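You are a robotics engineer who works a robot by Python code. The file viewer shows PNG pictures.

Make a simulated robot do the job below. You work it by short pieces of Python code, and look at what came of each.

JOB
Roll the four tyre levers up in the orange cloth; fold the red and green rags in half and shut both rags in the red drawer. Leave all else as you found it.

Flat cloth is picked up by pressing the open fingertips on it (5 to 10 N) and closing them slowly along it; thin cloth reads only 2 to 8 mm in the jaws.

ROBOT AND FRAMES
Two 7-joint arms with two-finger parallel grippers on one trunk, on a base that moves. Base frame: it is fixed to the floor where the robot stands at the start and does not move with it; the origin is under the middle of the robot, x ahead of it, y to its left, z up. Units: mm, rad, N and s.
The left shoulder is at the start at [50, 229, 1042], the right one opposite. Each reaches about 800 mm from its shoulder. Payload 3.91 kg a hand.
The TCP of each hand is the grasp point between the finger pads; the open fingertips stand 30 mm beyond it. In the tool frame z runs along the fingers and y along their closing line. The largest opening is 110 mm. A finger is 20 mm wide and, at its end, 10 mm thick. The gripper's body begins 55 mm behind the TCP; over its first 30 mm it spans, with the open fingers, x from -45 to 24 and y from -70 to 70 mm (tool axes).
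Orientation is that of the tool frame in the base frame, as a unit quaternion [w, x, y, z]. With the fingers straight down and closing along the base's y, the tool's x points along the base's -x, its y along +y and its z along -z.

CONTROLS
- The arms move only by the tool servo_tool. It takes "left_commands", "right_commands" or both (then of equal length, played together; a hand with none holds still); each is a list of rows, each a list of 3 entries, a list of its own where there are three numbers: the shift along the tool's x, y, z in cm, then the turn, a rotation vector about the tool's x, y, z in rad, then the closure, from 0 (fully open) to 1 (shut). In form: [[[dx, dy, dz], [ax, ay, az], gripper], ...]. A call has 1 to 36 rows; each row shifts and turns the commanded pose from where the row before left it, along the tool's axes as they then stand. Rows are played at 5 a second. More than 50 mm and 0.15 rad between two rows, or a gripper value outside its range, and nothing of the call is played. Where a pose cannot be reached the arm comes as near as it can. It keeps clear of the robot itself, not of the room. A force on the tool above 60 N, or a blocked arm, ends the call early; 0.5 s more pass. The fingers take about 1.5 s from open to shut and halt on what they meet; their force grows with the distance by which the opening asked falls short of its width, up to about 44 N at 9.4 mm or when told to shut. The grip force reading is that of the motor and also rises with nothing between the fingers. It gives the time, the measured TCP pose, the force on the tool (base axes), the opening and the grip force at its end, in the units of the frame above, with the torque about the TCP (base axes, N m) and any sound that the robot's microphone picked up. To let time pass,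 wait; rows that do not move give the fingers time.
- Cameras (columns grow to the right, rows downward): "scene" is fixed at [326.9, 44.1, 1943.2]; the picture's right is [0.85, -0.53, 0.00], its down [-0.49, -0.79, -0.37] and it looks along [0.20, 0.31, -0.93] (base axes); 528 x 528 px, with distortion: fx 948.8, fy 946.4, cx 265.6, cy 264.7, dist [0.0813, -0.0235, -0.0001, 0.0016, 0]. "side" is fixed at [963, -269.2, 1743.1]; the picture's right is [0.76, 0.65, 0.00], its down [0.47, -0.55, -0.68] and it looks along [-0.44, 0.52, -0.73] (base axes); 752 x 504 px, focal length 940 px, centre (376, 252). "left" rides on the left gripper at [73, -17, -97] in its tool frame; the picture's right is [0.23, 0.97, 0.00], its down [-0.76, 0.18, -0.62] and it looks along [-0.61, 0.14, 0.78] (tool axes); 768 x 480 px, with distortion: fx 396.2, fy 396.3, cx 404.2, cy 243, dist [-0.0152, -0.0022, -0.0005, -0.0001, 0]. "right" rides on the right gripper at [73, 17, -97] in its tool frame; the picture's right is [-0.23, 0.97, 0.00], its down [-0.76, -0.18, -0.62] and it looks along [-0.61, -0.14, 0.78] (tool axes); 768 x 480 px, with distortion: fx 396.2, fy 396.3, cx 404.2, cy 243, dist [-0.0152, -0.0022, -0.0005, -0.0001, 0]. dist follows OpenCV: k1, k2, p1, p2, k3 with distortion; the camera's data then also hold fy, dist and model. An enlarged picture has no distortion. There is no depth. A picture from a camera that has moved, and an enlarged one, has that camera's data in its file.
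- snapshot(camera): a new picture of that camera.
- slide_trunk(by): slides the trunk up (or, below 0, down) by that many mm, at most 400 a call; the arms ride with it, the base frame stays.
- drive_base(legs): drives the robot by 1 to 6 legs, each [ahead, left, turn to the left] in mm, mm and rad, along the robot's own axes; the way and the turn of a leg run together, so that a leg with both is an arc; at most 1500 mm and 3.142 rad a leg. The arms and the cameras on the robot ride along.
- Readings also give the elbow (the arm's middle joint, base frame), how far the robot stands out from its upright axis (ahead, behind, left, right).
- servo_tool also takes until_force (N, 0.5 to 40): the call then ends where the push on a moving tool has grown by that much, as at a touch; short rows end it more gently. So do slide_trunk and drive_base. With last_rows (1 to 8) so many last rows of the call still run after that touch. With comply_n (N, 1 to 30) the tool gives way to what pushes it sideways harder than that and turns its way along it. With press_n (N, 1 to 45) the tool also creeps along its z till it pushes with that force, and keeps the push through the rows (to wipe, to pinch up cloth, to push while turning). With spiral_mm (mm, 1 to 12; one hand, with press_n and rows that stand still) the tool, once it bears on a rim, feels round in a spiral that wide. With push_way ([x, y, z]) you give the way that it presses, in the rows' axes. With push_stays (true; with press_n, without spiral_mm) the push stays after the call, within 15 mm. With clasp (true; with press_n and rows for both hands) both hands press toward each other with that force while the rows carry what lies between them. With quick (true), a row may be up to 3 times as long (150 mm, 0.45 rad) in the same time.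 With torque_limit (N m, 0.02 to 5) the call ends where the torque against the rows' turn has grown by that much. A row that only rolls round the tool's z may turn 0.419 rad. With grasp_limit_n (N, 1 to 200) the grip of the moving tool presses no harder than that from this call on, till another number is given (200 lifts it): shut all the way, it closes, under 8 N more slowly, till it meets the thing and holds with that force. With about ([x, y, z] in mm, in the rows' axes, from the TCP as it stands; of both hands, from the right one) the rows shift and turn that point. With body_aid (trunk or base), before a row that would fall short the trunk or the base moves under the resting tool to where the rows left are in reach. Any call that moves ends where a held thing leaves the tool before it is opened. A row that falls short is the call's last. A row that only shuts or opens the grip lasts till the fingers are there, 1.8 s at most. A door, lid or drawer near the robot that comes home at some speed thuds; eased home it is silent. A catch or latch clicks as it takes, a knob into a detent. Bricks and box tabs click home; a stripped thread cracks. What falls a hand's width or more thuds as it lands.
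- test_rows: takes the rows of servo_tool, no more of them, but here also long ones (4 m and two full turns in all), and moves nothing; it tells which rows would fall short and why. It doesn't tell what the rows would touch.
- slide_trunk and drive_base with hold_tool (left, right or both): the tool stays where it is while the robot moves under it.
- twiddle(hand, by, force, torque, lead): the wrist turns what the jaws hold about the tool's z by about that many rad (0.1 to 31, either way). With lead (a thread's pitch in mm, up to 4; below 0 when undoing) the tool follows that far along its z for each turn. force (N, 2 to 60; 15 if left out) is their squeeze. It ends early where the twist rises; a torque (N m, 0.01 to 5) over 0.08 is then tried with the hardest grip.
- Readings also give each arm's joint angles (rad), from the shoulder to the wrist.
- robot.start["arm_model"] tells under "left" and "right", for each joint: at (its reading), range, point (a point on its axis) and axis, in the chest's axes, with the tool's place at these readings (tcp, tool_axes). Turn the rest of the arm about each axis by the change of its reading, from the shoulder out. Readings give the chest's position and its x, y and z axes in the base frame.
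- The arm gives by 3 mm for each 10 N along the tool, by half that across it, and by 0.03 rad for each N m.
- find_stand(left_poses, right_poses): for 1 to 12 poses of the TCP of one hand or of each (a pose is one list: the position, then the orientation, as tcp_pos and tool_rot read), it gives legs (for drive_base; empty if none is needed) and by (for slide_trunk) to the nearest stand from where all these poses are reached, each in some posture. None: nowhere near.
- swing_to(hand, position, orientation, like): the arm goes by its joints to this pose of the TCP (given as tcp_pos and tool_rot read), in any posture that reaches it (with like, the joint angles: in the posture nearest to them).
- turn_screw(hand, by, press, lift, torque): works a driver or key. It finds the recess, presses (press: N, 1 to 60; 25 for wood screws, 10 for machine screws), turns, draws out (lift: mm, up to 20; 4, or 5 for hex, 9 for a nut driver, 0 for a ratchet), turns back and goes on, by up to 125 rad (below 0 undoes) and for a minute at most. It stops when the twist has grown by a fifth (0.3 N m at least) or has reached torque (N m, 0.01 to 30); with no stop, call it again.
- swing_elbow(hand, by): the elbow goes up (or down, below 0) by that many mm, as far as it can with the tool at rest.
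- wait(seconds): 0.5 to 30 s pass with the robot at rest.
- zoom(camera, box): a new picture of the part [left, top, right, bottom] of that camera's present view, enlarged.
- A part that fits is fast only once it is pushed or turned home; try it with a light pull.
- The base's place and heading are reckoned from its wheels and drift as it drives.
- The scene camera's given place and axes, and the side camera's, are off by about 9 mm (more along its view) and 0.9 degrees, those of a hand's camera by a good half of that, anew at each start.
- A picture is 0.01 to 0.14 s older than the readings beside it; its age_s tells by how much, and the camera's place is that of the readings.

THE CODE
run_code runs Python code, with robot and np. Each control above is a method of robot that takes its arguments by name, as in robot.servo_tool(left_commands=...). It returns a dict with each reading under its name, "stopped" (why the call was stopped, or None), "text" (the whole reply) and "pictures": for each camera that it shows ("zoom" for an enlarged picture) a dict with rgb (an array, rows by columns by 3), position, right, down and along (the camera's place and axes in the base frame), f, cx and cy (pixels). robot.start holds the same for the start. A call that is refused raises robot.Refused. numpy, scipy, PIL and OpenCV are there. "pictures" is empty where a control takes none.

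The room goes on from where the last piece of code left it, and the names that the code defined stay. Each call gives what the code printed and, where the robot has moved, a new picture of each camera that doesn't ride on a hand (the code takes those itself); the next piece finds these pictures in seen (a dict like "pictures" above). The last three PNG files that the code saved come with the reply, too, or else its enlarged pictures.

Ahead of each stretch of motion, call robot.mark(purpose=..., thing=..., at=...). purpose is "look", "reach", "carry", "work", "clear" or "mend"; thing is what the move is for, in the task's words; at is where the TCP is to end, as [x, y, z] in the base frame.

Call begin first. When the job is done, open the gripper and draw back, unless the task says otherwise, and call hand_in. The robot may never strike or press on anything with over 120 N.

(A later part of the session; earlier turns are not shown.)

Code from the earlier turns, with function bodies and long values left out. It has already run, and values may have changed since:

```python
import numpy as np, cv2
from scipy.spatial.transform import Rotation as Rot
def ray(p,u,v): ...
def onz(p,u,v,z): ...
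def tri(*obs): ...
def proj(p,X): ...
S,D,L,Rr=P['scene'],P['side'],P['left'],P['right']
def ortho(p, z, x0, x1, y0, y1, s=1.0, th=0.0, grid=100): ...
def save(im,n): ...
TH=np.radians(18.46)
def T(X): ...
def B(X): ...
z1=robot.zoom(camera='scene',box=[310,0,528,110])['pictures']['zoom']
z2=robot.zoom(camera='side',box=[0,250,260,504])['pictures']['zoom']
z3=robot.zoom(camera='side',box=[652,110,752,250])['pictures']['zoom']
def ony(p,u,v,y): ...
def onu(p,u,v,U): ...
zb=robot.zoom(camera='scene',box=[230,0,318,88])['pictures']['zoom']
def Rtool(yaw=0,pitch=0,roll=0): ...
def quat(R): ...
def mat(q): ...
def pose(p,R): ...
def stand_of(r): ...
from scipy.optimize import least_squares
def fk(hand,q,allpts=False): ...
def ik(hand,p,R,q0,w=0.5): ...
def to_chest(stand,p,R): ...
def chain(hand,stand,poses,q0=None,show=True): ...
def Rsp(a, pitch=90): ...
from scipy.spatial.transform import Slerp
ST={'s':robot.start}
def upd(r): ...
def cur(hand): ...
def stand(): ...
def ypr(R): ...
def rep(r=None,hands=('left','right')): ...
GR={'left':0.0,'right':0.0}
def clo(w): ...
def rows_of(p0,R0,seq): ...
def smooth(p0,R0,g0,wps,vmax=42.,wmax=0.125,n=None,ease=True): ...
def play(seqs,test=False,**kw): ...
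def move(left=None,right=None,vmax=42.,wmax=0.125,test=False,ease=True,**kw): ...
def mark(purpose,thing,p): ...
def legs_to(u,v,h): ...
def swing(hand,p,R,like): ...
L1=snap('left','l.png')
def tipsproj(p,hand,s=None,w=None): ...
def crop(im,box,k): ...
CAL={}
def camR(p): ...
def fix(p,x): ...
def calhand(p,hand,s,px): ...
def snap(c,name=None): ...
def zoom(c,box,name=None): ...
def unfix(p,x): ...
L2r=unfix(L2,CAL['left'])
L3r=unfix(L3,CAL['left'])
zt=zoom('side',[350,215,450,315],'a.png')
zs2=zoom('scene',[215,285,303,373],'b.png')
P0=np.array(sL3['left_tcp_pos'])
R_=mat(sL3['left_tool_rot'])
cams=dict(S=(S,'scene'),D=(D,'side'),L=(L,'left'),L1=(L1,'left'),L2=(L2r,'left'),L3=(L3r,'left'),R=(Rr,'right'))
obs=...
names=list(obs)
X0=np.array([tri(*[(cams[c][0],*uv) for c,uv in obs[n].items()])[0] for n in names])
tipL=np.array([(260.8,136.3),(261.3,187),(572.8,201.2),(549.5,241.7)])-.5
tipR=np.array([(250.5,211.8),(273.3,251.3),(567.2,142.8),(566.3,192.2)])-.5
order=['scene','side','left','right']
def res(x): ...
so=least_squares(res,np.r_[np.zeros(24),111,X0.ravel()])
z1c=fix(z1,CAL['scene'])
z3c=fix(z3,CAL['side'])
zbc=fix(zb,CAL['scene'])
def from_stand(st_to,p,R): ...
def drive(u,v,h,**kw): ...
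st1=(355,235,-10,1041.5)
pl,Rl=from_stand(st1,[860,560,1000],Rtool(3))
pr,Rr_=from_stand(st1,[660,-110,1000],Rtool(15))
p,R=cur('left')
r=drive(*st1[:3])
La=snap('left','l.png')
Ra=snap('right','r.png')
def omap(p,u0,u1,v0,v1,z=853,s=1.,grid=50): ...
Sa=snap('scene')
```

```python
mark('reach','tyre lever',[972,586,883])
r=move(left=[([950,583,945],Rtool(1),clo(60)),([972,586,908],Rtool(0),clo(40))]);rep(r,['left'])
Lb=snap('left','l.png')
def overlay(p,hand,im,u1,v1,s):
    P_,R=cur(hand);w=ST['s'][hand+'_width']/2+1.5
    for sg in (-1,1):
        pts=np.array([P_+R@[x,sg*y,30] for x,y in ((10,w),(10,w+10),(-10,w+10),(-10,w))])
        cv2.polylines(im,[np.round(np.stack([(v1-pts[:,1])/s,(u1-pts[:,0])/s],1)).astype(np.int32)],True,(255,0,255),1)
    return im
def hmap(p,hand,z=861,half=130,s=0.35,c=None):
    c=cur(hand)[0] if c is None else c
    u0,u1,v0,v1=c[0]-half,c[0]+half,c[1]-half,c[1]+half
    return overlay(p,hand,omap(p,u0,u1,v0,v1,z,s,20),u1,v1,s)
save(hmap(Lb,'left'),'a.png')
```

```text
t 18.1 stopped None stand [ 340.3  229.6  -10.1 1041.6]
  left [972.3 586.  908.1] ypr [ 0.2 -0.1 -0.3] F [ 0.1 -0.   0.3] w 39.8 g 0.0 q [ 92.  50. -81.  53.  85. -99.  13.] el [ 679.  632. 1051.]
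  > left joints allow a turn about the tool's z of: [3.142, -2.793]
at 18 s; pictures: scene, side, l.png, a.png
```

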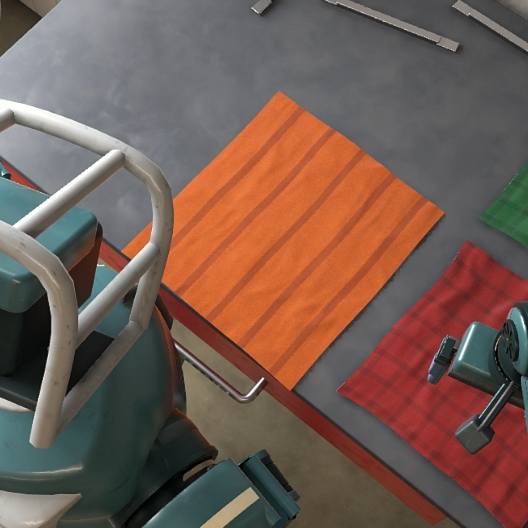

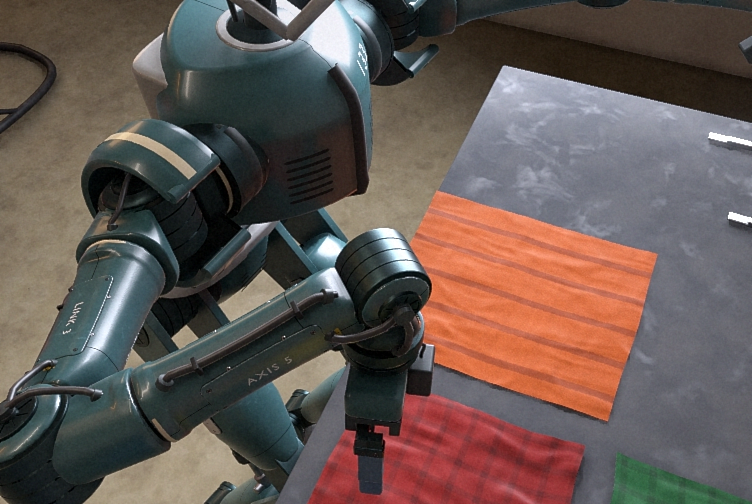

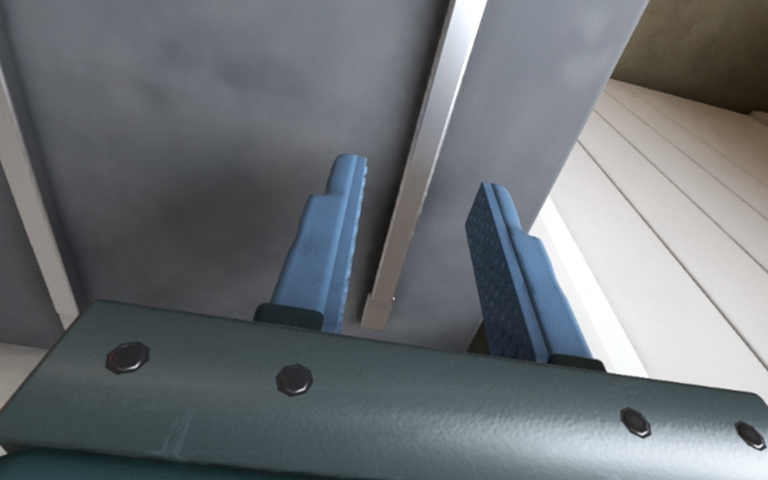

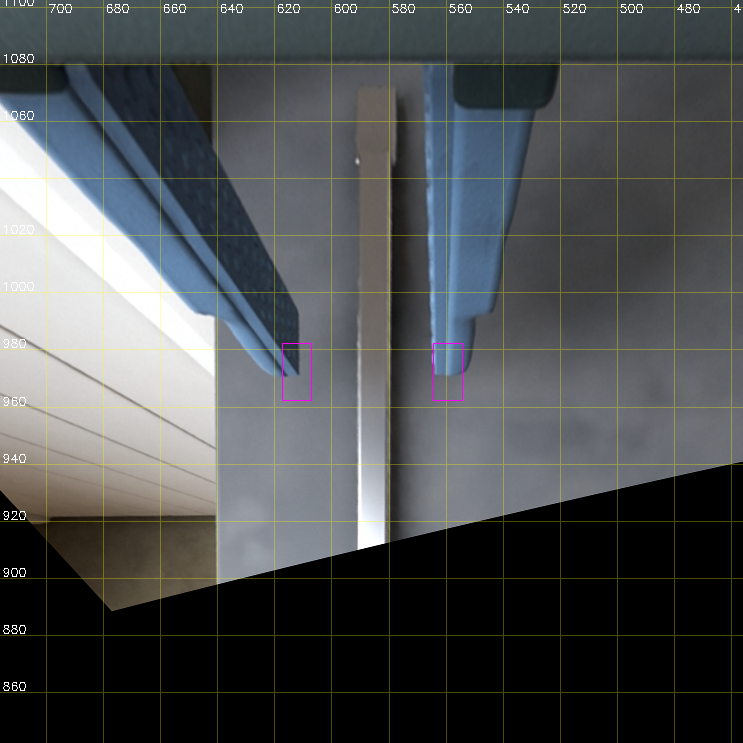

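```python
print('B',[T(onz(Lb,u,v,861))[:2] for u,v in [(0,100),(0,165),(72,300),(52,305),(64,329)]])
def down(hand,p,R,z_to,g=None,f=3,step=3,last=None):
    p0,R0=cur(hand);g=GR[hand] if g is None else g
    n=max(2,int(np.ceil((p0[2]-z_to)/step)));seq=[]
    for i in range(1,n+1):
        a=min(1,i/3.);seq.append(([p0[0]+a*(p[0]-p0[0]),p0[1]+a*(p[1]-p0[1]),p0[2]+(z_to-p0[2])*i/n],Slerp([0,1],Rot.from_matrix([R0,R]))(a).as_matrix(),g))
    return play({hand:seq},until_force=f)
def grip(hand,g,n=1,dz=0,**kw):
    p,R=cur(hand);return play({hand:[(p+[0,0,dz],R,g)]*n},**kw)
r=down('left',[973.5,585],Rtool(-0.3),882.5,step=4.5);rep(r,['left'])
r=grip('left',1,grasp_limit_n=25,dz=1 if r['stopped'] else 0);rep(r,['left'])
Lb2=snap('left','l.png')
```

```text
B [array([978.9, 430.4]), array([1007.9,  420.4]), array([1086.3,  427.8]), array([1093. ,  416.1]), array([1113. ,  416.6])]
t 19.7 stopped None stand [ 340.3  229.6  -10.1 1041.6]
  left [973.4 585.2 882.7] ypr [-0.3  0.2  0.4] F [-0.1  0.1  0.1] w 39.8 g 0.0 q [ 89.  51. -81.  54.  84. -96.  13.] el [ 678.  633. 1041.]
  > left joints allow a turn about the tool's z of: [3.142, -2.793]
t 21.8 stopped None stand [ 340.3  229.6  -10.1 1041.6]
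  left [973.4 585.3 882.8] ypr [-0.3  0.2  0.4] F [-0.1  0.1 -0.1] w 11.6 g 19.3 q [ 89.  51. -81.  54.  84. -96.  13.] el [ 677.  633. 1041.]
  > left joints allow a turn about the tool's z of: [3.142, -2.793]
at 22 s; pictures: scene, side, l.png
```

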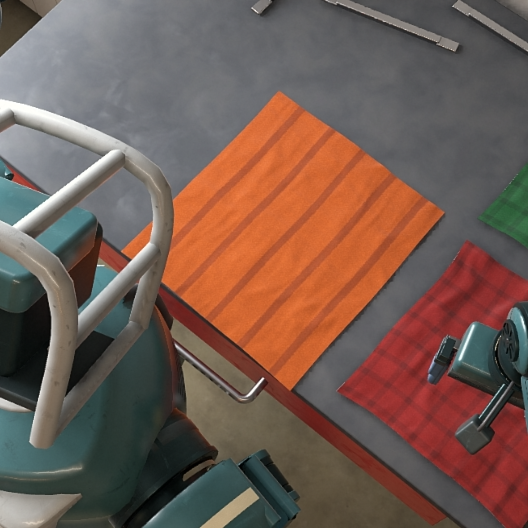

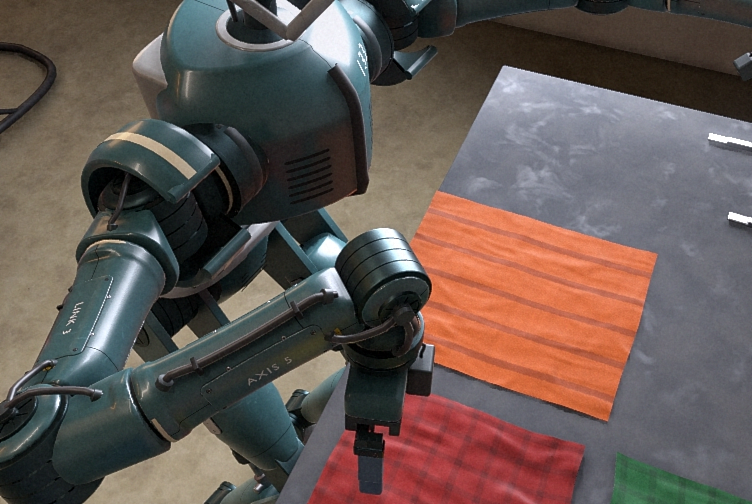

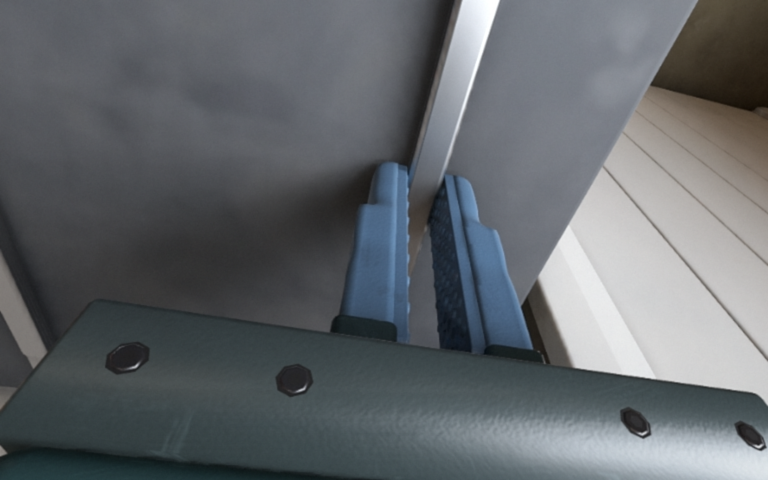

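```python
p,R=cur('left')
mark('carry','tyre lever',[693,260,885])
r=move(left=[(p+[-6,-5,32],R,1),([830,420,935],Rtool(0),1),([703,270,917],Rtool(0),1),([693,260,898],Rtool(0),1)]);rep(r,['left'])
Lc_=snap('left','l.png')
save(hmap(Lc_,'left',853,160,0.45),'a.png')
```

```text
t 25.1 stopped None stand [ 340.1  229.3  -10.1 1040.6]
  left [692.1 261.  899. ] ypr [-0.3 -0.  -0.2] F [ 0.  -0.5 -1.6] w 11.6 g 20.0 q [ 91.  35. -81. 123.  96. -97.  99.] el [ 719.  559. 1050.]
  > left joints allow a turn about the tool's z of: [4.712, -1.222]
at 25 s; pictures: scene, side, l.png, a.png
```

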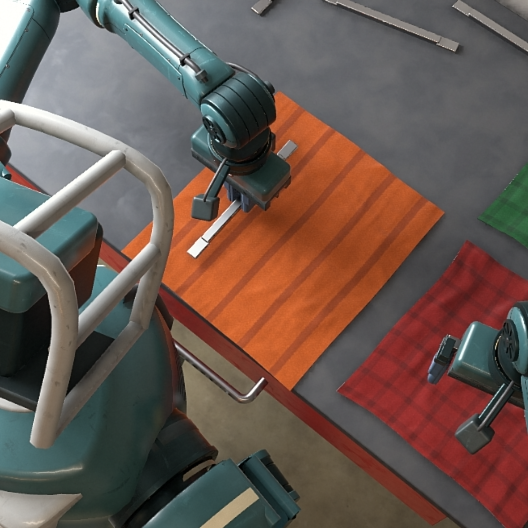

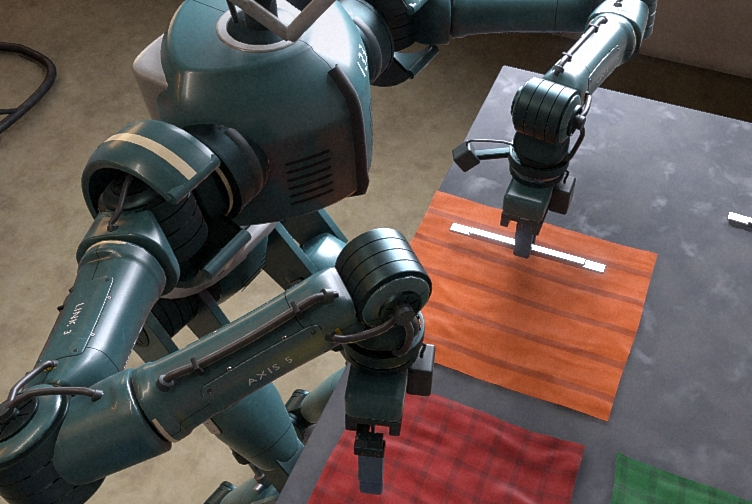

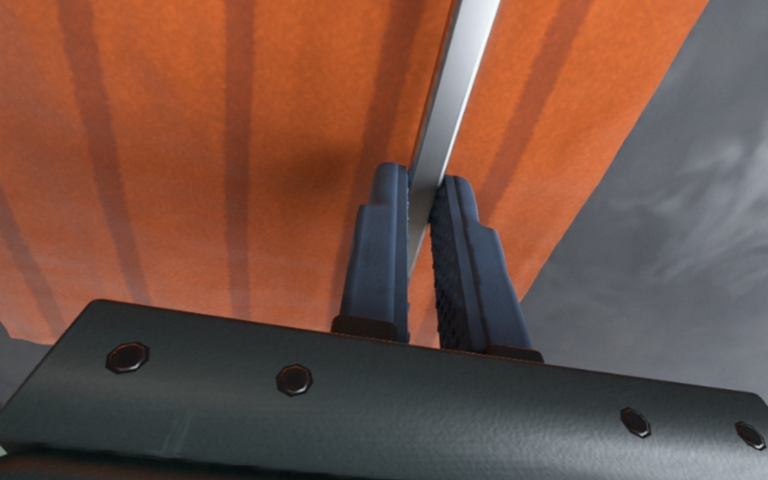

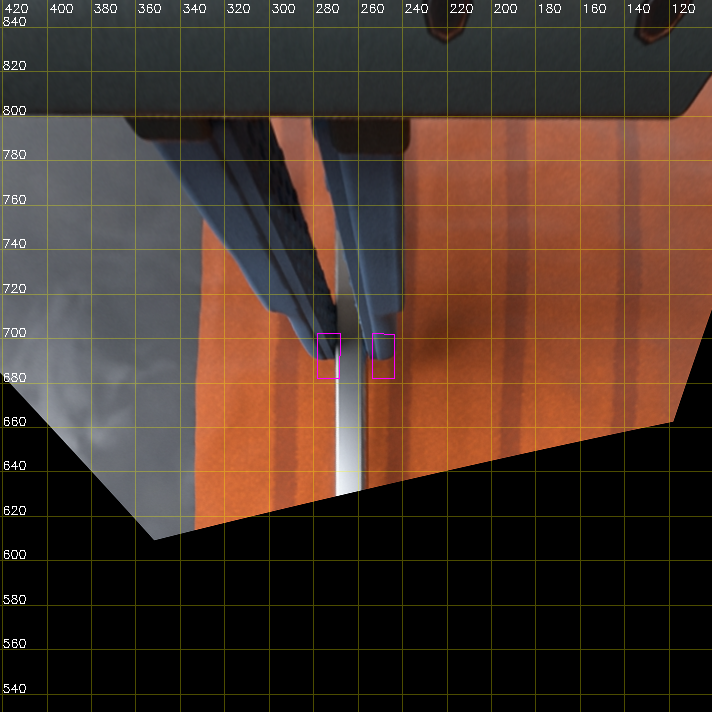

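```python
Sx=snap('scene');Dx=snap('side')
for a,b in (((192,255),(451,227)),((292,143),(605,267))):
    X=tri((Sx,*a),(Dx,*b));print(T(X[0]),X[1])
r=down('left',[692,256],Rtool(-0.7),880,step=2.5,f=2.5);rep(r,['left'])
pA,RA=cur('left')
mark('clear','tyre lever',pA+[0,0,30])
r=grip('left',clo(24));rep(r,['left'])
mark('reach','tyre lever',[1022,431,883])
r=move(left=[(pA+[0,0,22],RA,clo(26)),(pA+[30,20,45],RA,clo(40)),([960,410,935],Rtool(-1),clo(40)),([1020,429,908],Rtool(-1.5),clo(40))]);rep(r,['left'])
Ld=snap('left','l.png')
save(hmap(Ld,'left'),'a.png')
```

```text
[599.1 262.7 871.7] [0.4, 0.4]
[797.  267.6 871.7] [1.4, 1.4]
t 27.3 stopped stopped in row 8 (left hand): the force on the tool changed by as much as was asked; the commanded pose now lies on the row's line, as far along as the tool got stand [ 340.1  229.4  -10.1 1040.6]
  left [691.5 256.2 883.4] ypr [-0.5 -0.1  0. ] F [0.5 0.  0.2] w 11.3 g 25.7 q [ 90.  34. -83. 123.  94. -96.  99.] el [ 722.  554. 1042.]
  > left joints allow a turn about the tool's z of: [4.712, -1.222]
  > stopped in row 8 (left hand): the force on the tool changed by as much as was asked; the commanded pose now lies on the row's line, as far along as the tool got
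t 27.9 stopped None stand [ 340.1  229.4  -10.1 1040.6]
  left [691.5 256.2 883.3] ypr [-0.5 -0.2  0. ] F [-0.1  0.1 -0.2] w 24.4 g 0.0 q [ 90.  34. -83. 123.  94. -96.  99.] el [ 722.  554. 1042.]
  > left joints allow a turn about the tool's z of: [4.712, -1.222]
t 30.8 stopped None stand [ 340.1  229.5  -10.1 1036.4]
  left [1020.6  428.6  909. ] ypr [-1.7  0.1 -0.1] F [0.4 0.2 0. ] w 39.6 g 0.1 q [ 94.  25. -83.  35.  85. -98.  18.] el [ 733.  509. 1059.]
  > left joints allow a turn about the tool's z of: [3.316, -2.618]
at 31 s; pictures: scene, side, l.png, a.png
```

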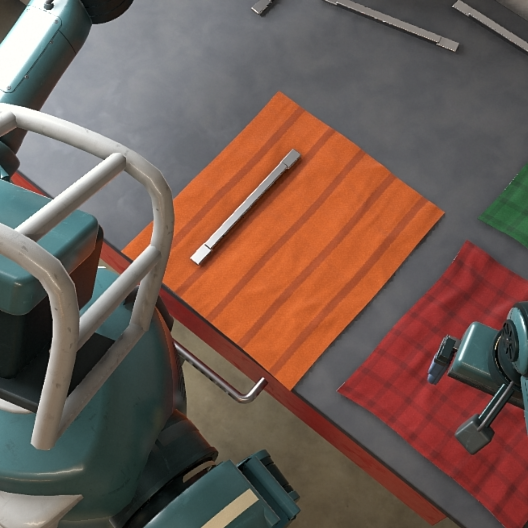

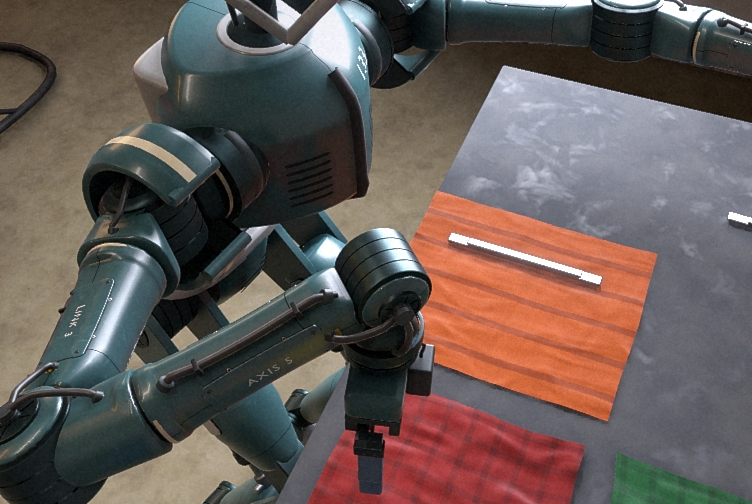

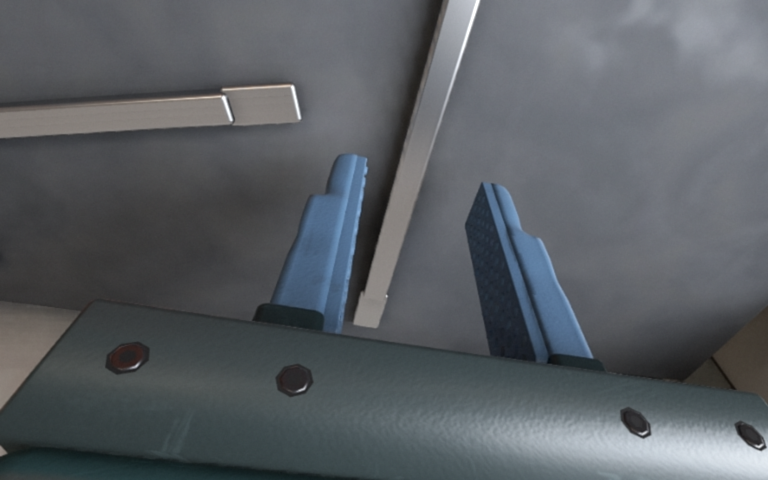

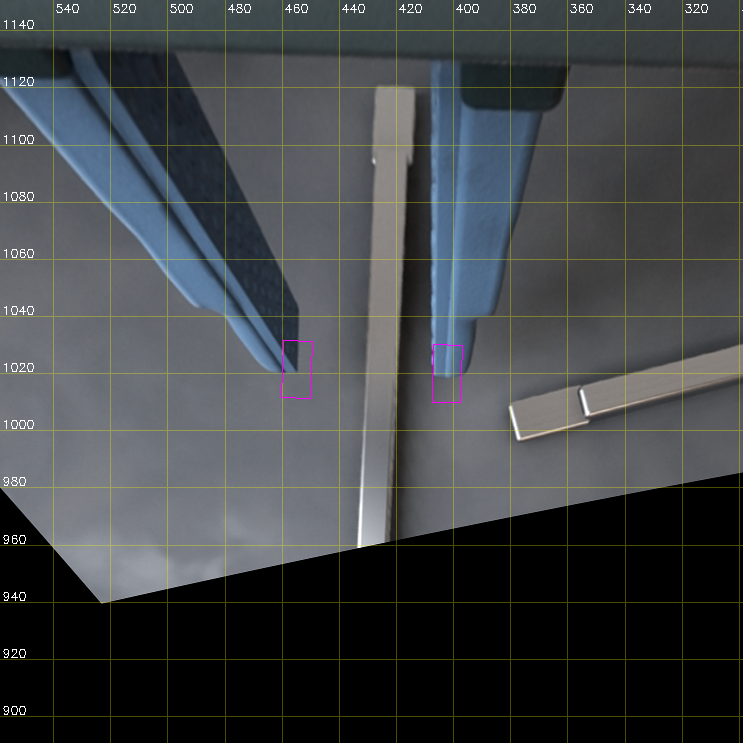

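```python
r=down('left',[1022,425.5],Rtool(-2.8),882.5,step=4.5);rep(r,['left'])
r=grip('left',1,grasp_limit_n=25,dz=1 if r['stopped'] else 0);rep(r,['left'])
assert 8<ST['s']['left_width']<15
p,R=cur('left')
mark('carry','tyre lever',pA+[0,0,10])
r=move(left=[(p+[-6,-2,32],R,1),([860,345,935],RA,1),(pA+[10,5,38],RA,1),(pA+[0,0,21],RA,1)]);rep(r,['left'])
Le=snap('left','l.png')
za_=zoom('scene',[170,130,320,280],'a.png');zb_=zoom('side',[430,190,630,310],'b.png')
```

```text
t 32.4 stopped None stand [ 340.2  229.6  -10.1 1036.4]
  left [1022.1  425.2  882.6] ypr [-2.7  0.1 -0. ] F [ 0.2 -0.1  0.1] w 39.6 g 0.1 q [ 91.  25. -82.  35.  84. -96.  17.] el [ 734.  509. 1045.]
  > left joints allow a turn about the tool's z of: [3.316, -2.618]
t 34.5 stopped None stand [ 340.2  229.5  -10.1 1036.4]
  left [1022.1  425.4  882.6] ypr [-2.7  0.1 -0. ] F [ 0.1 -0.1  0. ] w 11.6 g 19.4 q [ 91.  25. -82.  35.  84. -96.  17.] el [ 734.  509. 1045.]
  > left joints allow a turn about the tool's z of: [3.316, -2.618]
t 37.4 stopped None stand [ 340.4  229.6  -10.1 1041. ]
  left [691.1 255.9 903.5] ypr [-0.5 -0.2 -0.1] F [ 0.2  0.2 -1.5] w 11.3 g 25.8 q [ 91.  34. -81. 123.  96. -98.  99.] el [ 722.  552. 1050.]
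  > left joints allow a turn about the tool's z of: [4.712, -1.222]
at 37 s; pictures: scene, side, l.png, a.png, b.png
```

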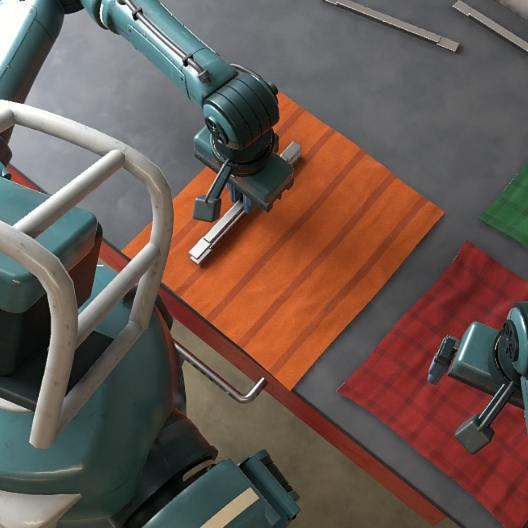

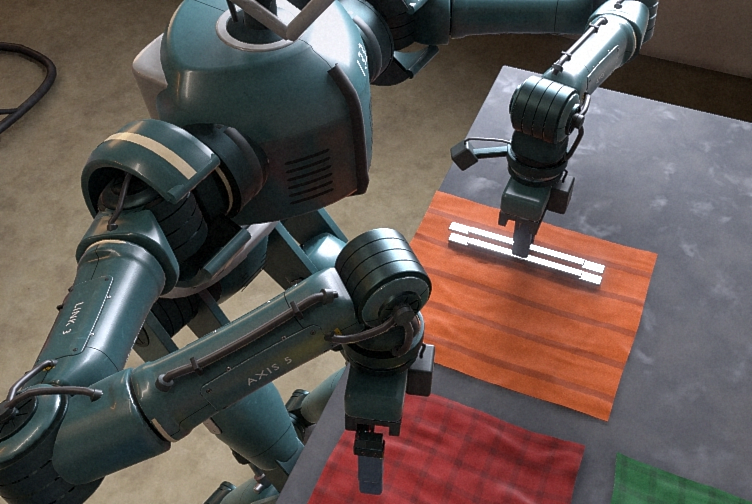

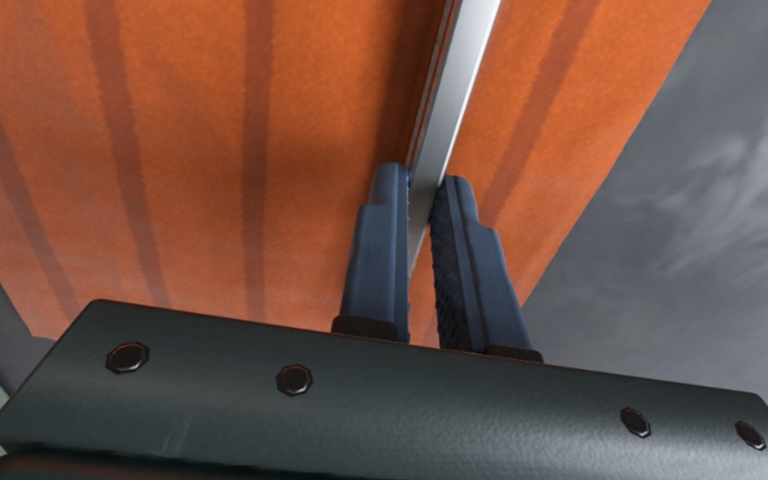

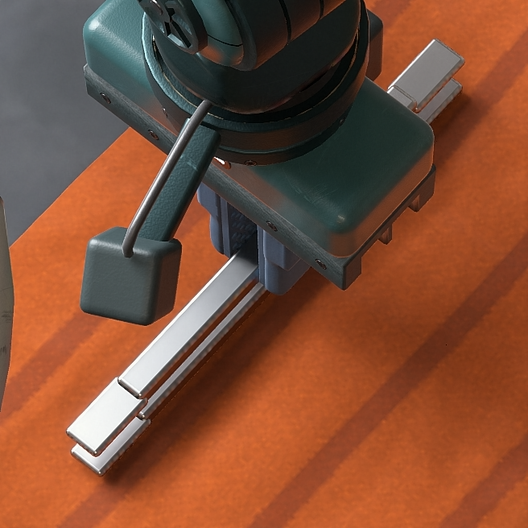

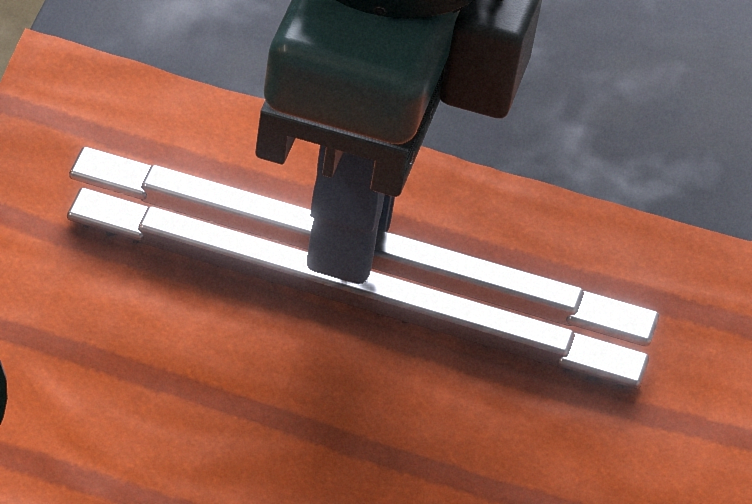

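```python
r=down('left',pA,RA,889,step=2,f=2.5);rep(r,['left'])
pB,RB=cur('left')
mark('clear','tyre lever',[700,520,960])
r=grip('left',clo(24))
st2=(335,215,40,1041.5)
pr,Rr_=from_stand(st2,[935,255,985],Rtool(100))
r=move(left=[(pB+[0,0,20],RB,clo(26)),(pB+[8,25,50],RB,clo(40)),([715,500,965],Rtool(-15),clo(50))],right=[(pr,Rr_,clo(60))]);rep(r)
for ps in ([pose([1110,136,883],Rtool(90))],[pose([1110,136,883],Rtool(90)),pose([1029,289,883],Rtool(104)),pose([693,226,885],Rtool(0))],[pose([1125,136,883],Rtool(90))],[pose([1100,200,883],Rtool(90))],[pose([1100,60,883],Rtool(90))],[pose([1080,136,883],Rtool(90))]):
    print(stand_of.__call__(robot.find_stand(right_poses=ps)) if not globals().__setitem__('cur_state',ST['s']) else None)
za_=zoom('side',[100,150,450,420],'a.png')
```

```text
t 39.6 stopped stopped in row 8 (left hand): the force on the tool changed by as much as was asked; the commanded pose now lies on the row's line, as far along as the tool got stand [ 340.3  229.6  -10.1 1040.9]
  left [692.  256.  892.7] ypr [-0.5  0.2  0.3] F [ 0.3  0.2 -1.3] w 11.3 g 25.6 q [ 90.  34. -82. 123.  95. -97.  99.] el [ 722.  552. 1044.]
  > left joints allow a turn about the tool's z of: [4.712, -1.222]
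  > stopped in row 8 (left hand): the force on the tool changed by as much as was asked; the commanded pose now lies on the row's line, as far along as the tool got
t 42.6 stopped None stand [ 340.3  229.6  -10.1 1041.2]
  left [714.4 500.7 964.3] ypr [-15.   -0.   -0.3] F [0.2 0.  0.1] w 51.0 g 0.0 q [  95.   81.  -71.  126.  106. -108.   43.] el [ 550.  733. 1054.]
  right [ 755.6 -205.2  984.5] ypr [49.8 -0.2  0.1] F [0.  0.1 0.4] w 61.7 g 0.0 q [ 101.   57.  -81.   86.   95. -108.  -30.] el [ 482. -283. 1079.]
  > left joints allow a turn about the tool's z of: [3.665, -2.269]
  > right joints allow a turn about the tool's z of: [3.491, -2.443]
(array([312.,  78.]), np.float64(79.9), 0.0)
(array([312.,  78.]), np.float64(79.9), -100.0)
(array([312.,  78.]), np.float64(79.9), 0.0)
(array([312.,  78.]), np.float64(79.9), 0.0)
(array([312.,  78.]), np.float64(79.9), 0.0)
(array([312.,  78.]), np.float64(79.9), 0.0)
at 43 s; pictures: scene, side, a.png
```

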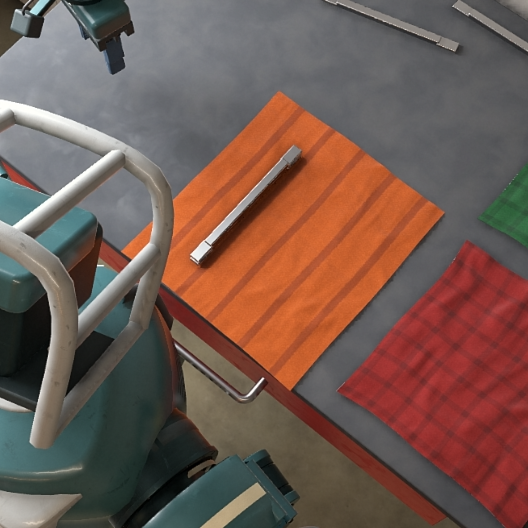

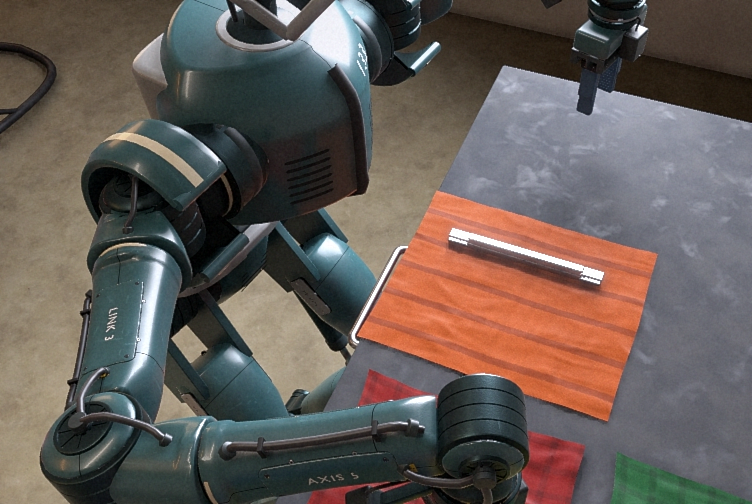

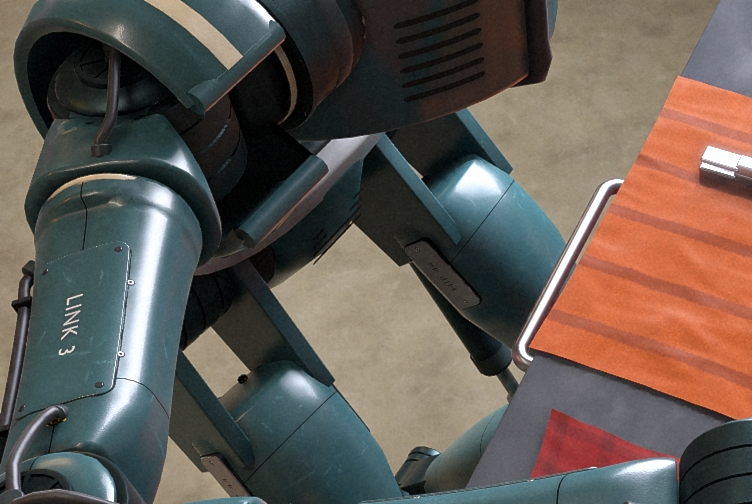

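```python
def inrobot(p,s):
    x,y,h=s['robot x, y, heading'];c=s['chest position'];Rh=Rot.from_euler('z',h).as_matrix();q=dict(p)
    q['position']=Rh.T@(p['position']-[c[0],c[1],0])
    for k in('right','down','along'): q[k]=Rh.T@p[k]
    return q
A_=inrobot(fix(z2,CAL['side']),robot.start);B_=inrobot(za_,ST['s'])
print(tri((A_,70,152),(B_,413,248)),tri((A_,130,218),(B_,476,300)))
for nm,uv in dict(inner_top=(385,135),inner_tip=(460,240),outer_top=(470,112),outer_tip=(512,168),thigh_top=(490,160),thigh2=(560,240),torso=(530,84),torso2=(548,80),rin_top=(255,262),rin_tip=(333,380),rout=(180,350),rout_tip=(255,455),rth=(300,365)).items():
    print(nm,[ony(B_,*uv,y).round().tolist() for y in ((-170,-110,-60) if nm[0]=='r' else (0,60,110,170))])
```

```text
(array([-15.1,  71.6, 605. ]), [0.5, 0.5]) (array([ 48.6,  71.8, 576.1]), [0.7, 0.7])
inner_top [[29.0, 0.0, 827.0], [-23.0, 60.0, 748.0], [-66.0, 110.0, 682.0], [-118.0, 170.0, 603.0]]
inner_tip [[91.0, 0.0, 749.0], [45.0, 60.0, 664.0], [6.0, 110.0, 592.0], [-40.0, 170.0, 506.0]]
outer_top [[107.0, 0.0, 892.0], [62.0, 60.0, 819.0], [25.0, 110.0, 757.0], [-20.0, 170.0, 684.0]]
outer_tip [[141.0, 0.0, 855.0], [99.0, 60.0, 779.0], [64.0, 110.0, 715.0], [22.0, 170.0, 638.0]]
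thigh_top [[122.0, 0.0, 853.0], [79.0, 60.0, 776.0], [42.0, 110.0, 712.0], [-1.0, 170.0, 635.0]]
thigh2 [[180.0, 0.0, 804.0], [141.0, 60.0, 723.0], [109.0, 110.0, 655.0], [71.0, 170.0, 574.0]]
torso [[157.0, 0.0, 944.0], [117.0, 60.0, 875.0], [83.0, 110.0, 818.0], [42.0, 170.0, 749.0]]
torso2 [[171.0, 0.0, 955.0], [132.0, 60.0, 887.0], [99.0, 110.0, 830.0], [60.0, 170.0, 762.0]]
rin_top [[53.0, -170.0, 868.0], [-13.0, -110.0, 768.0], [-68.0, -60.0, 684.0]]
rin_tip [[106.0, -170.0, 778.0], [46.0, -110.0, 668.0], [-3.0, -60.0, 575.0]]
rout [[-45.0, -170.0, 707.0], [-122.0, -110.0, 588.0], [-186.0, -60.0, 489.0]]
rout_tip [[11.0, -170.0, 615.0], [-60.0, -110.0, 485.0], [-119.0, -60.0, 377.0]]
rth [[77.0, -170.0, 775.0], [14.0, -110.0, 664.0], [-38.0, -60.0, 571.0]]
at 43 s; pictures: none, as the robot has not moved
```

```python
st2=(345,200,40,1041.5)
qs=chain('right',st2,[('C',[1029,285,883],Rtool(104)),('mid',[860,260,930],Rtool(50)),('stack',[692,226,900],Rtool(0)),('D',[1108,132,883],Rtool(90))],ST['s']['right_joint angles'])
mark('reach','tyre lever',[945,240,985])
r=drive(*st2[:3]);rep(r)
Rb=snap('right','r.png')
save(omap(Rb,850,1200,-50,450,861,0.55,50),'a.png')
```

```text
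C        err   0.0 [ 91.  45. -86.  60.  88. -95. -49.] elbow [ 841.   52. 1049.]
mid      err   0.0 [  97.   60.  -85.  107.   97. -100.   37.] elbow [ 827.  -34. 1065.]
stack    err   0.0 [ 99.  62. -87. 142. 101. -94. 120.] elbow [ 823.  -44. 1068.]
D        err   0.0 [ 95.  53. -93.  42.  92. -93. -61.] elbow [ 836.    4. 1058.]
t 50.5 stopped stopped in leg 1: the robot was blocked (no touch is felt); the commanded pose is now the measured one stand [ 343.9  208.3   27.4 1041.3]
  left [477.1 650.7 964.3] ypr [22.4  0.  -0.3] F [ 0.1  0.2 -0.3] w 51.0 g 0.1 q [  95.   81.  -71.  126.  106. -108.   43.] el [ 205.  736. 1054.]
  right [937.5 114.6 984.8] ypr [87.1 -0.2  0.1] F [-0.  -0.1  0.2] w 61.7 g 0.1 q [ 101.   57.  -81.   86.   95. -108.  -30.] el [ 768. -113. 1079.]
  > the trunk leant on something, up to 39 N
  > hardest press of base, trunk or arm so far: 34 N
  > stops so far: 1
  > stopped in leg 1: the robot was blocked (no touch is felt); the commanded pose is now the measured one
at 51 s; hardest press of base, trunk or arm so far: 34 N; pictures: scene, side, r.png, a.png
```

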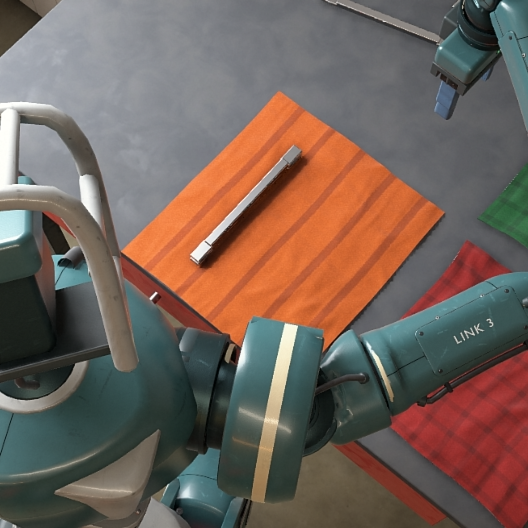

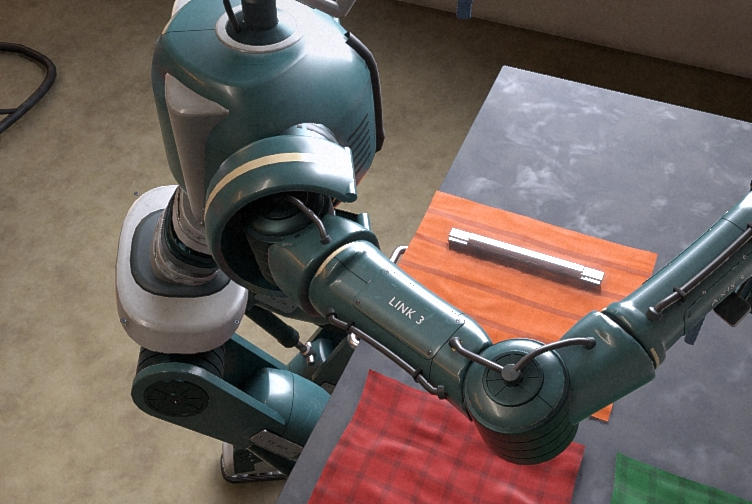

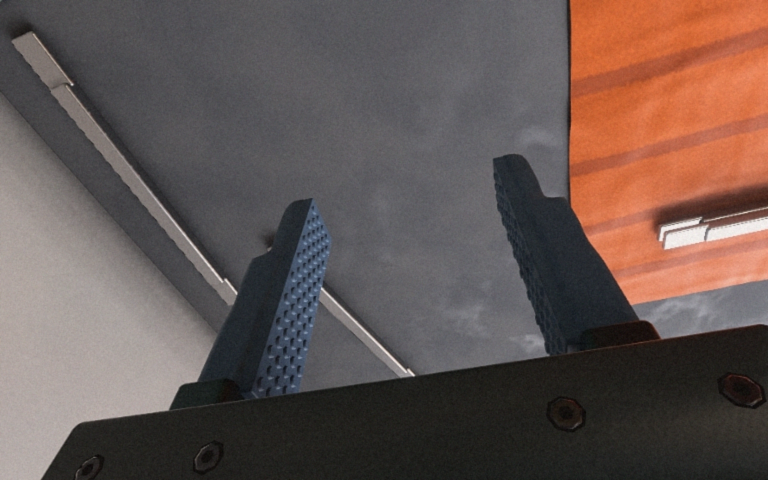

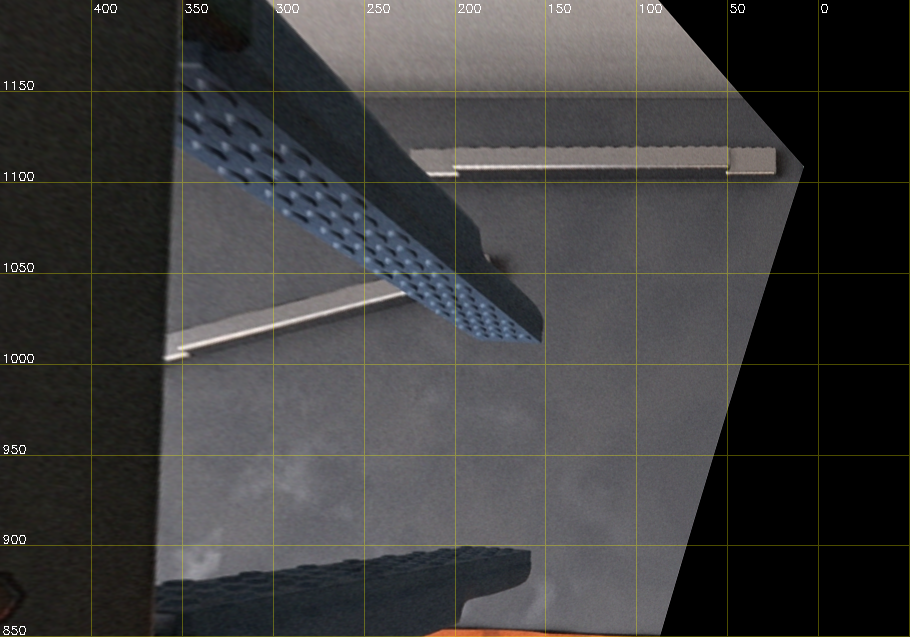

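```python
qs=chain('right',stand(),[('C',[1030,277,883],Rtool(104)),('mid',[860,260,930],Rtool(50)),('stack',[692,222,900],Rtool(0)),('D',[1111,126,885],Rtool(90,0,-11))],ST['s']['right_joint angles'])
print(Rtool(90,0,-11)[:,2])
mark('reach','tyre lever',[1030,277,883])
r=move(right=[([1012,250,935],Rtool(101),clo(45)),([1030,277,908],Rtool(104.5),clo(40))]);rep(r,['right'])
Rc1=snap('right','r.png')
save(hmap(Rc1,'right'),'a.png')
```

```text
C        err   0.0 [ 92.  20. -87.  36.  88. -94. -61.] elbow [ 798.   86. 1053.]
mid      err   0.0 [ 98.  42. -86.  95.  97. -98.  32.] elbow [ 797.  -30. 1075.]
stack    err   0.0 [ 99.  48. -89. 133. 100. -92. 112.] elbow [ 788.  -63. 1078.]
D        err   0.0 [ 95.  36. -96.  38.  90. -82. -61.] elbow [ 802.   -1. 1062.]
[ 0.2 -0.  -1. ]
t 52.3 stopped None stand [ 343.9  208.4   27.4 1041.3]
  right [1029.6  277.8  907.3] ypr [104.4  -0.4   0.2] F [-0.2  0.3  0.2] w 41.7 g 0.0 q [ 94.  19. -84.  34.  86. -97. -62.] el [ 795.   93. 1062.]
  > right joints allow a turn about the tool's z of: [4.014, -1.92]
  > hardest press of base, trunk or arm so far: 34 N
  > stops so far: 1
at 52 s; hardest press of base, trunk or arm so far: 34 N; pictures: scene, side, r.png, a.png
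```

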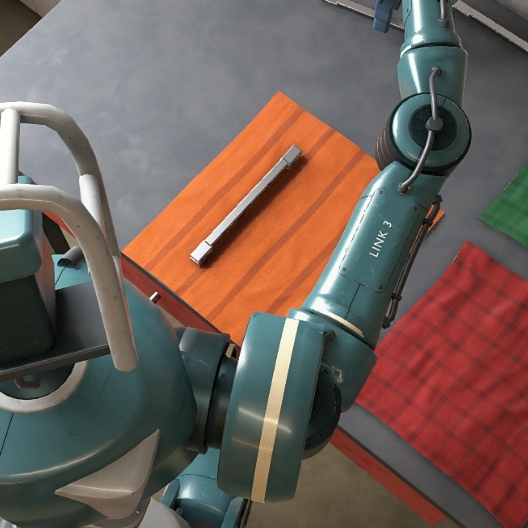

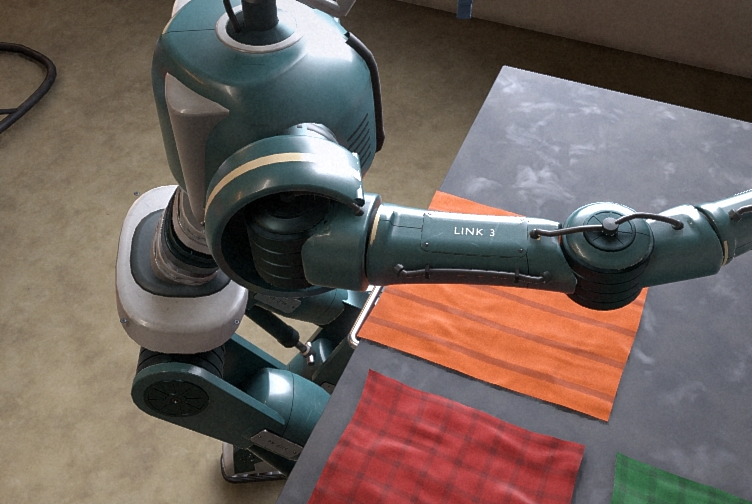

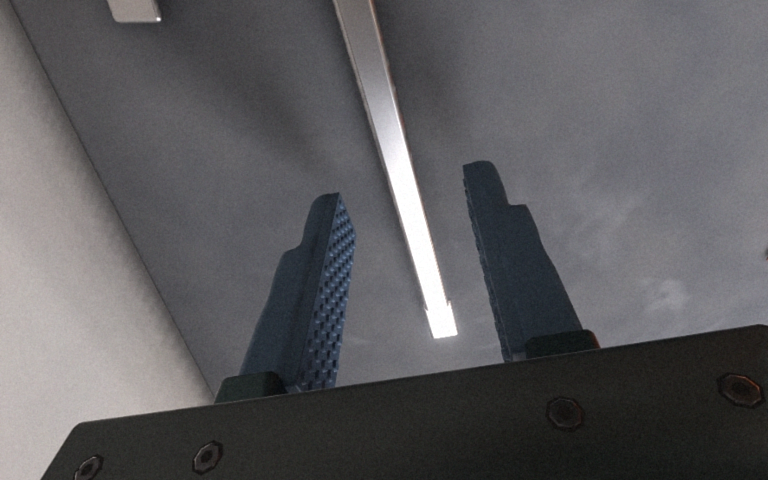

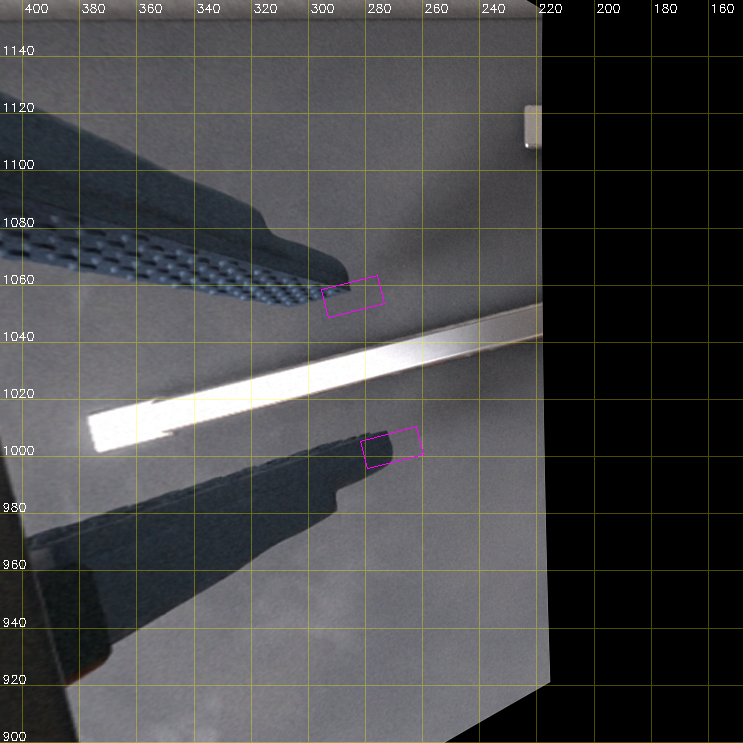

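```python
def rep(r=None,hands=('left','right')):
    s=ST['s'] if r is None else upd(r)
    print('t',s['time_s'],'stopped',s.get('stopped'),'stand',np.round(stand(),1))
    for h in hands:
        p,R=cur(h)
        print(' ',h,p,'ypr',ypr(R),'F',T(s[h+'_contact_force']),'w',s[h+'_width'],'g',s[h+'_gripper_force'],'q',np.degrees(s[h+'_joint angles']).round(),'el',T(s[h+'_elbow']).round())
    known=('time_s','left_','right_','trunk travel','robot x','stands out','chest ','left joints','right joints','hardest','stops so','stopped')
    for l in s['text'].split('\n'):
        if not l.startswith(known): print('  >',l)
r=down('right',[1032.7,280],Rtool(104.2),882.5,step=4.5);rep(r,['right'])
r=grip('right',1,grasp_limit_n=25,dz=1 if r['stopped'] else 0);rep(r,['right'])
assert 8<ST['s']['right_width']<15
p,R=cur('right')
mark('carry','tyre lever',[692,222,884])
r=move(right=[(p+[-8,-2,34],Rtool(103),1),([870,245,940],Rtool(50),1),([710,216,930],Rtool(2),1),([694,216,912],Rtool(-0.5),1)]);rep(r,['right'])
Rc2=snap('right','r.png')
save(hmap(Rc2,'right',871),'a.png')
```

```text
t 54.2 stopped stopped in row 6 (right hand): the force on the tool changed by as much as was asked; the commanded pose now lies on the row's line, as far along as the tool got stand [ 343.9  208.3   27.4 1041.3]
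  right [1033.6  279.2  887. ] ypr [104.4   0.4  -0.3] F [ 0.2 -0.3  0.9] w 41.7 g 0.5 q [ 92.  18. -83.  33.  85. -95. -63.] el [ 796.   95. 1052.]
t 55.3 stopped None stand [ 343.9  208.3   27.4 1041.3]
  right [1033.   279.8  888.1] ypr [104.4   0.4  -0.2] F [-0.8 -0.1  0.4] w 17.1 g 0.0 q [ 92.  18. -83.  33.  85. -95. -63.] el [ 796.   95. 1052.]
Traceback (most recent call last):
  File "code29", line 13, in <module>
    assert 8<ST['s']['right_width']<15
           ^^^^^^^^^^^^^^^^^^^^^^^^^^^
AssertionError
at 55 s; hardest press of base, trunk or arm so far: 34 N; pictures: scene, side
```

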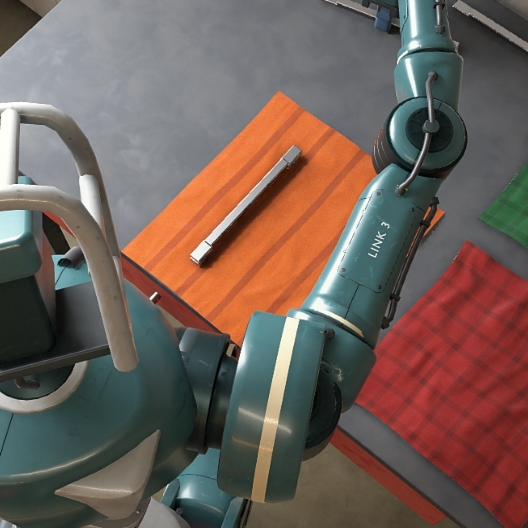

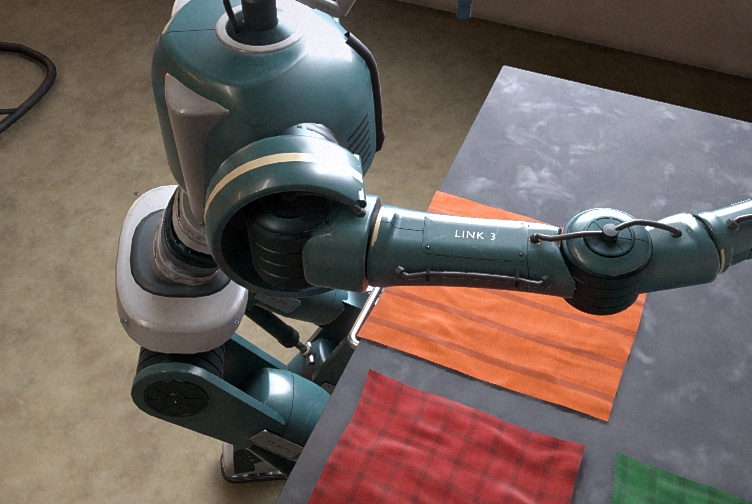

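```python
r=robot.snapshot(camera='right');print(r['text']);save(r['pictures']['right']['rgb'],'r.png')
```

```text
taken
at 55 s; hardest press of base, trunk or arm so far: 34 N; pictures: r.png
```

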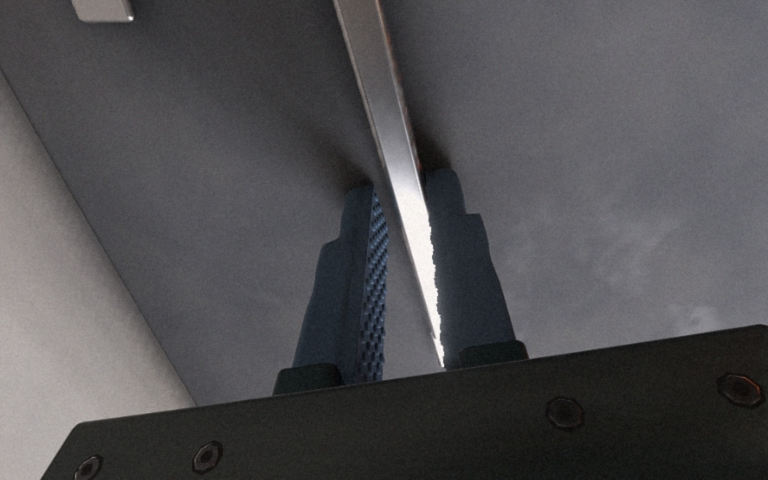

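```python
r=grip('right',1,n=2);rep(r,['right'])
assert 8<ST['s']['right_width']<15
p,R=cur('right')
mark('carry','tyre lever',[692,222,886])
r=move(right=[(p+[-8,-2,32],Rtool(103),1),([870,245,942],Rtool(50),1),([710,214,932],Rtool(2),1),([696,214,915],Rtool(-0.5),1)]);rep(r,['right'])
Rc2=snap('right','r.png')
save(hmap(Rc2,'right',875),'a.png')
```

```text
t 56.0 stopped None stand [ 343.9  208.3   27.4 1041.3]
  right [1033.   279.8  888.1] ypr [104.4   0.4  -0.2] F [0.1 0.6 0.7] w 11.5 g 24.4 q [ 92.  18. -83.  33.  85. -95. -63.] el [ 796.   95. 1052.]
t 60.1 stopped None stand [ 343.9  208.3   27.4 1041.8]
  right [696.  214.7 915.1] ypr [-0.7 -0.  -0.1] F [ 0.   0.3 -0.7] w 11.5 g 24.2 q [ 92.  48. -78. 132. 100. -99. 113.] el [ 788.  -67. 1055.]
at 60 s; hardest press of base, trunk or arm so far: 34 N; pictures: scene, side, r.png, a.png
```

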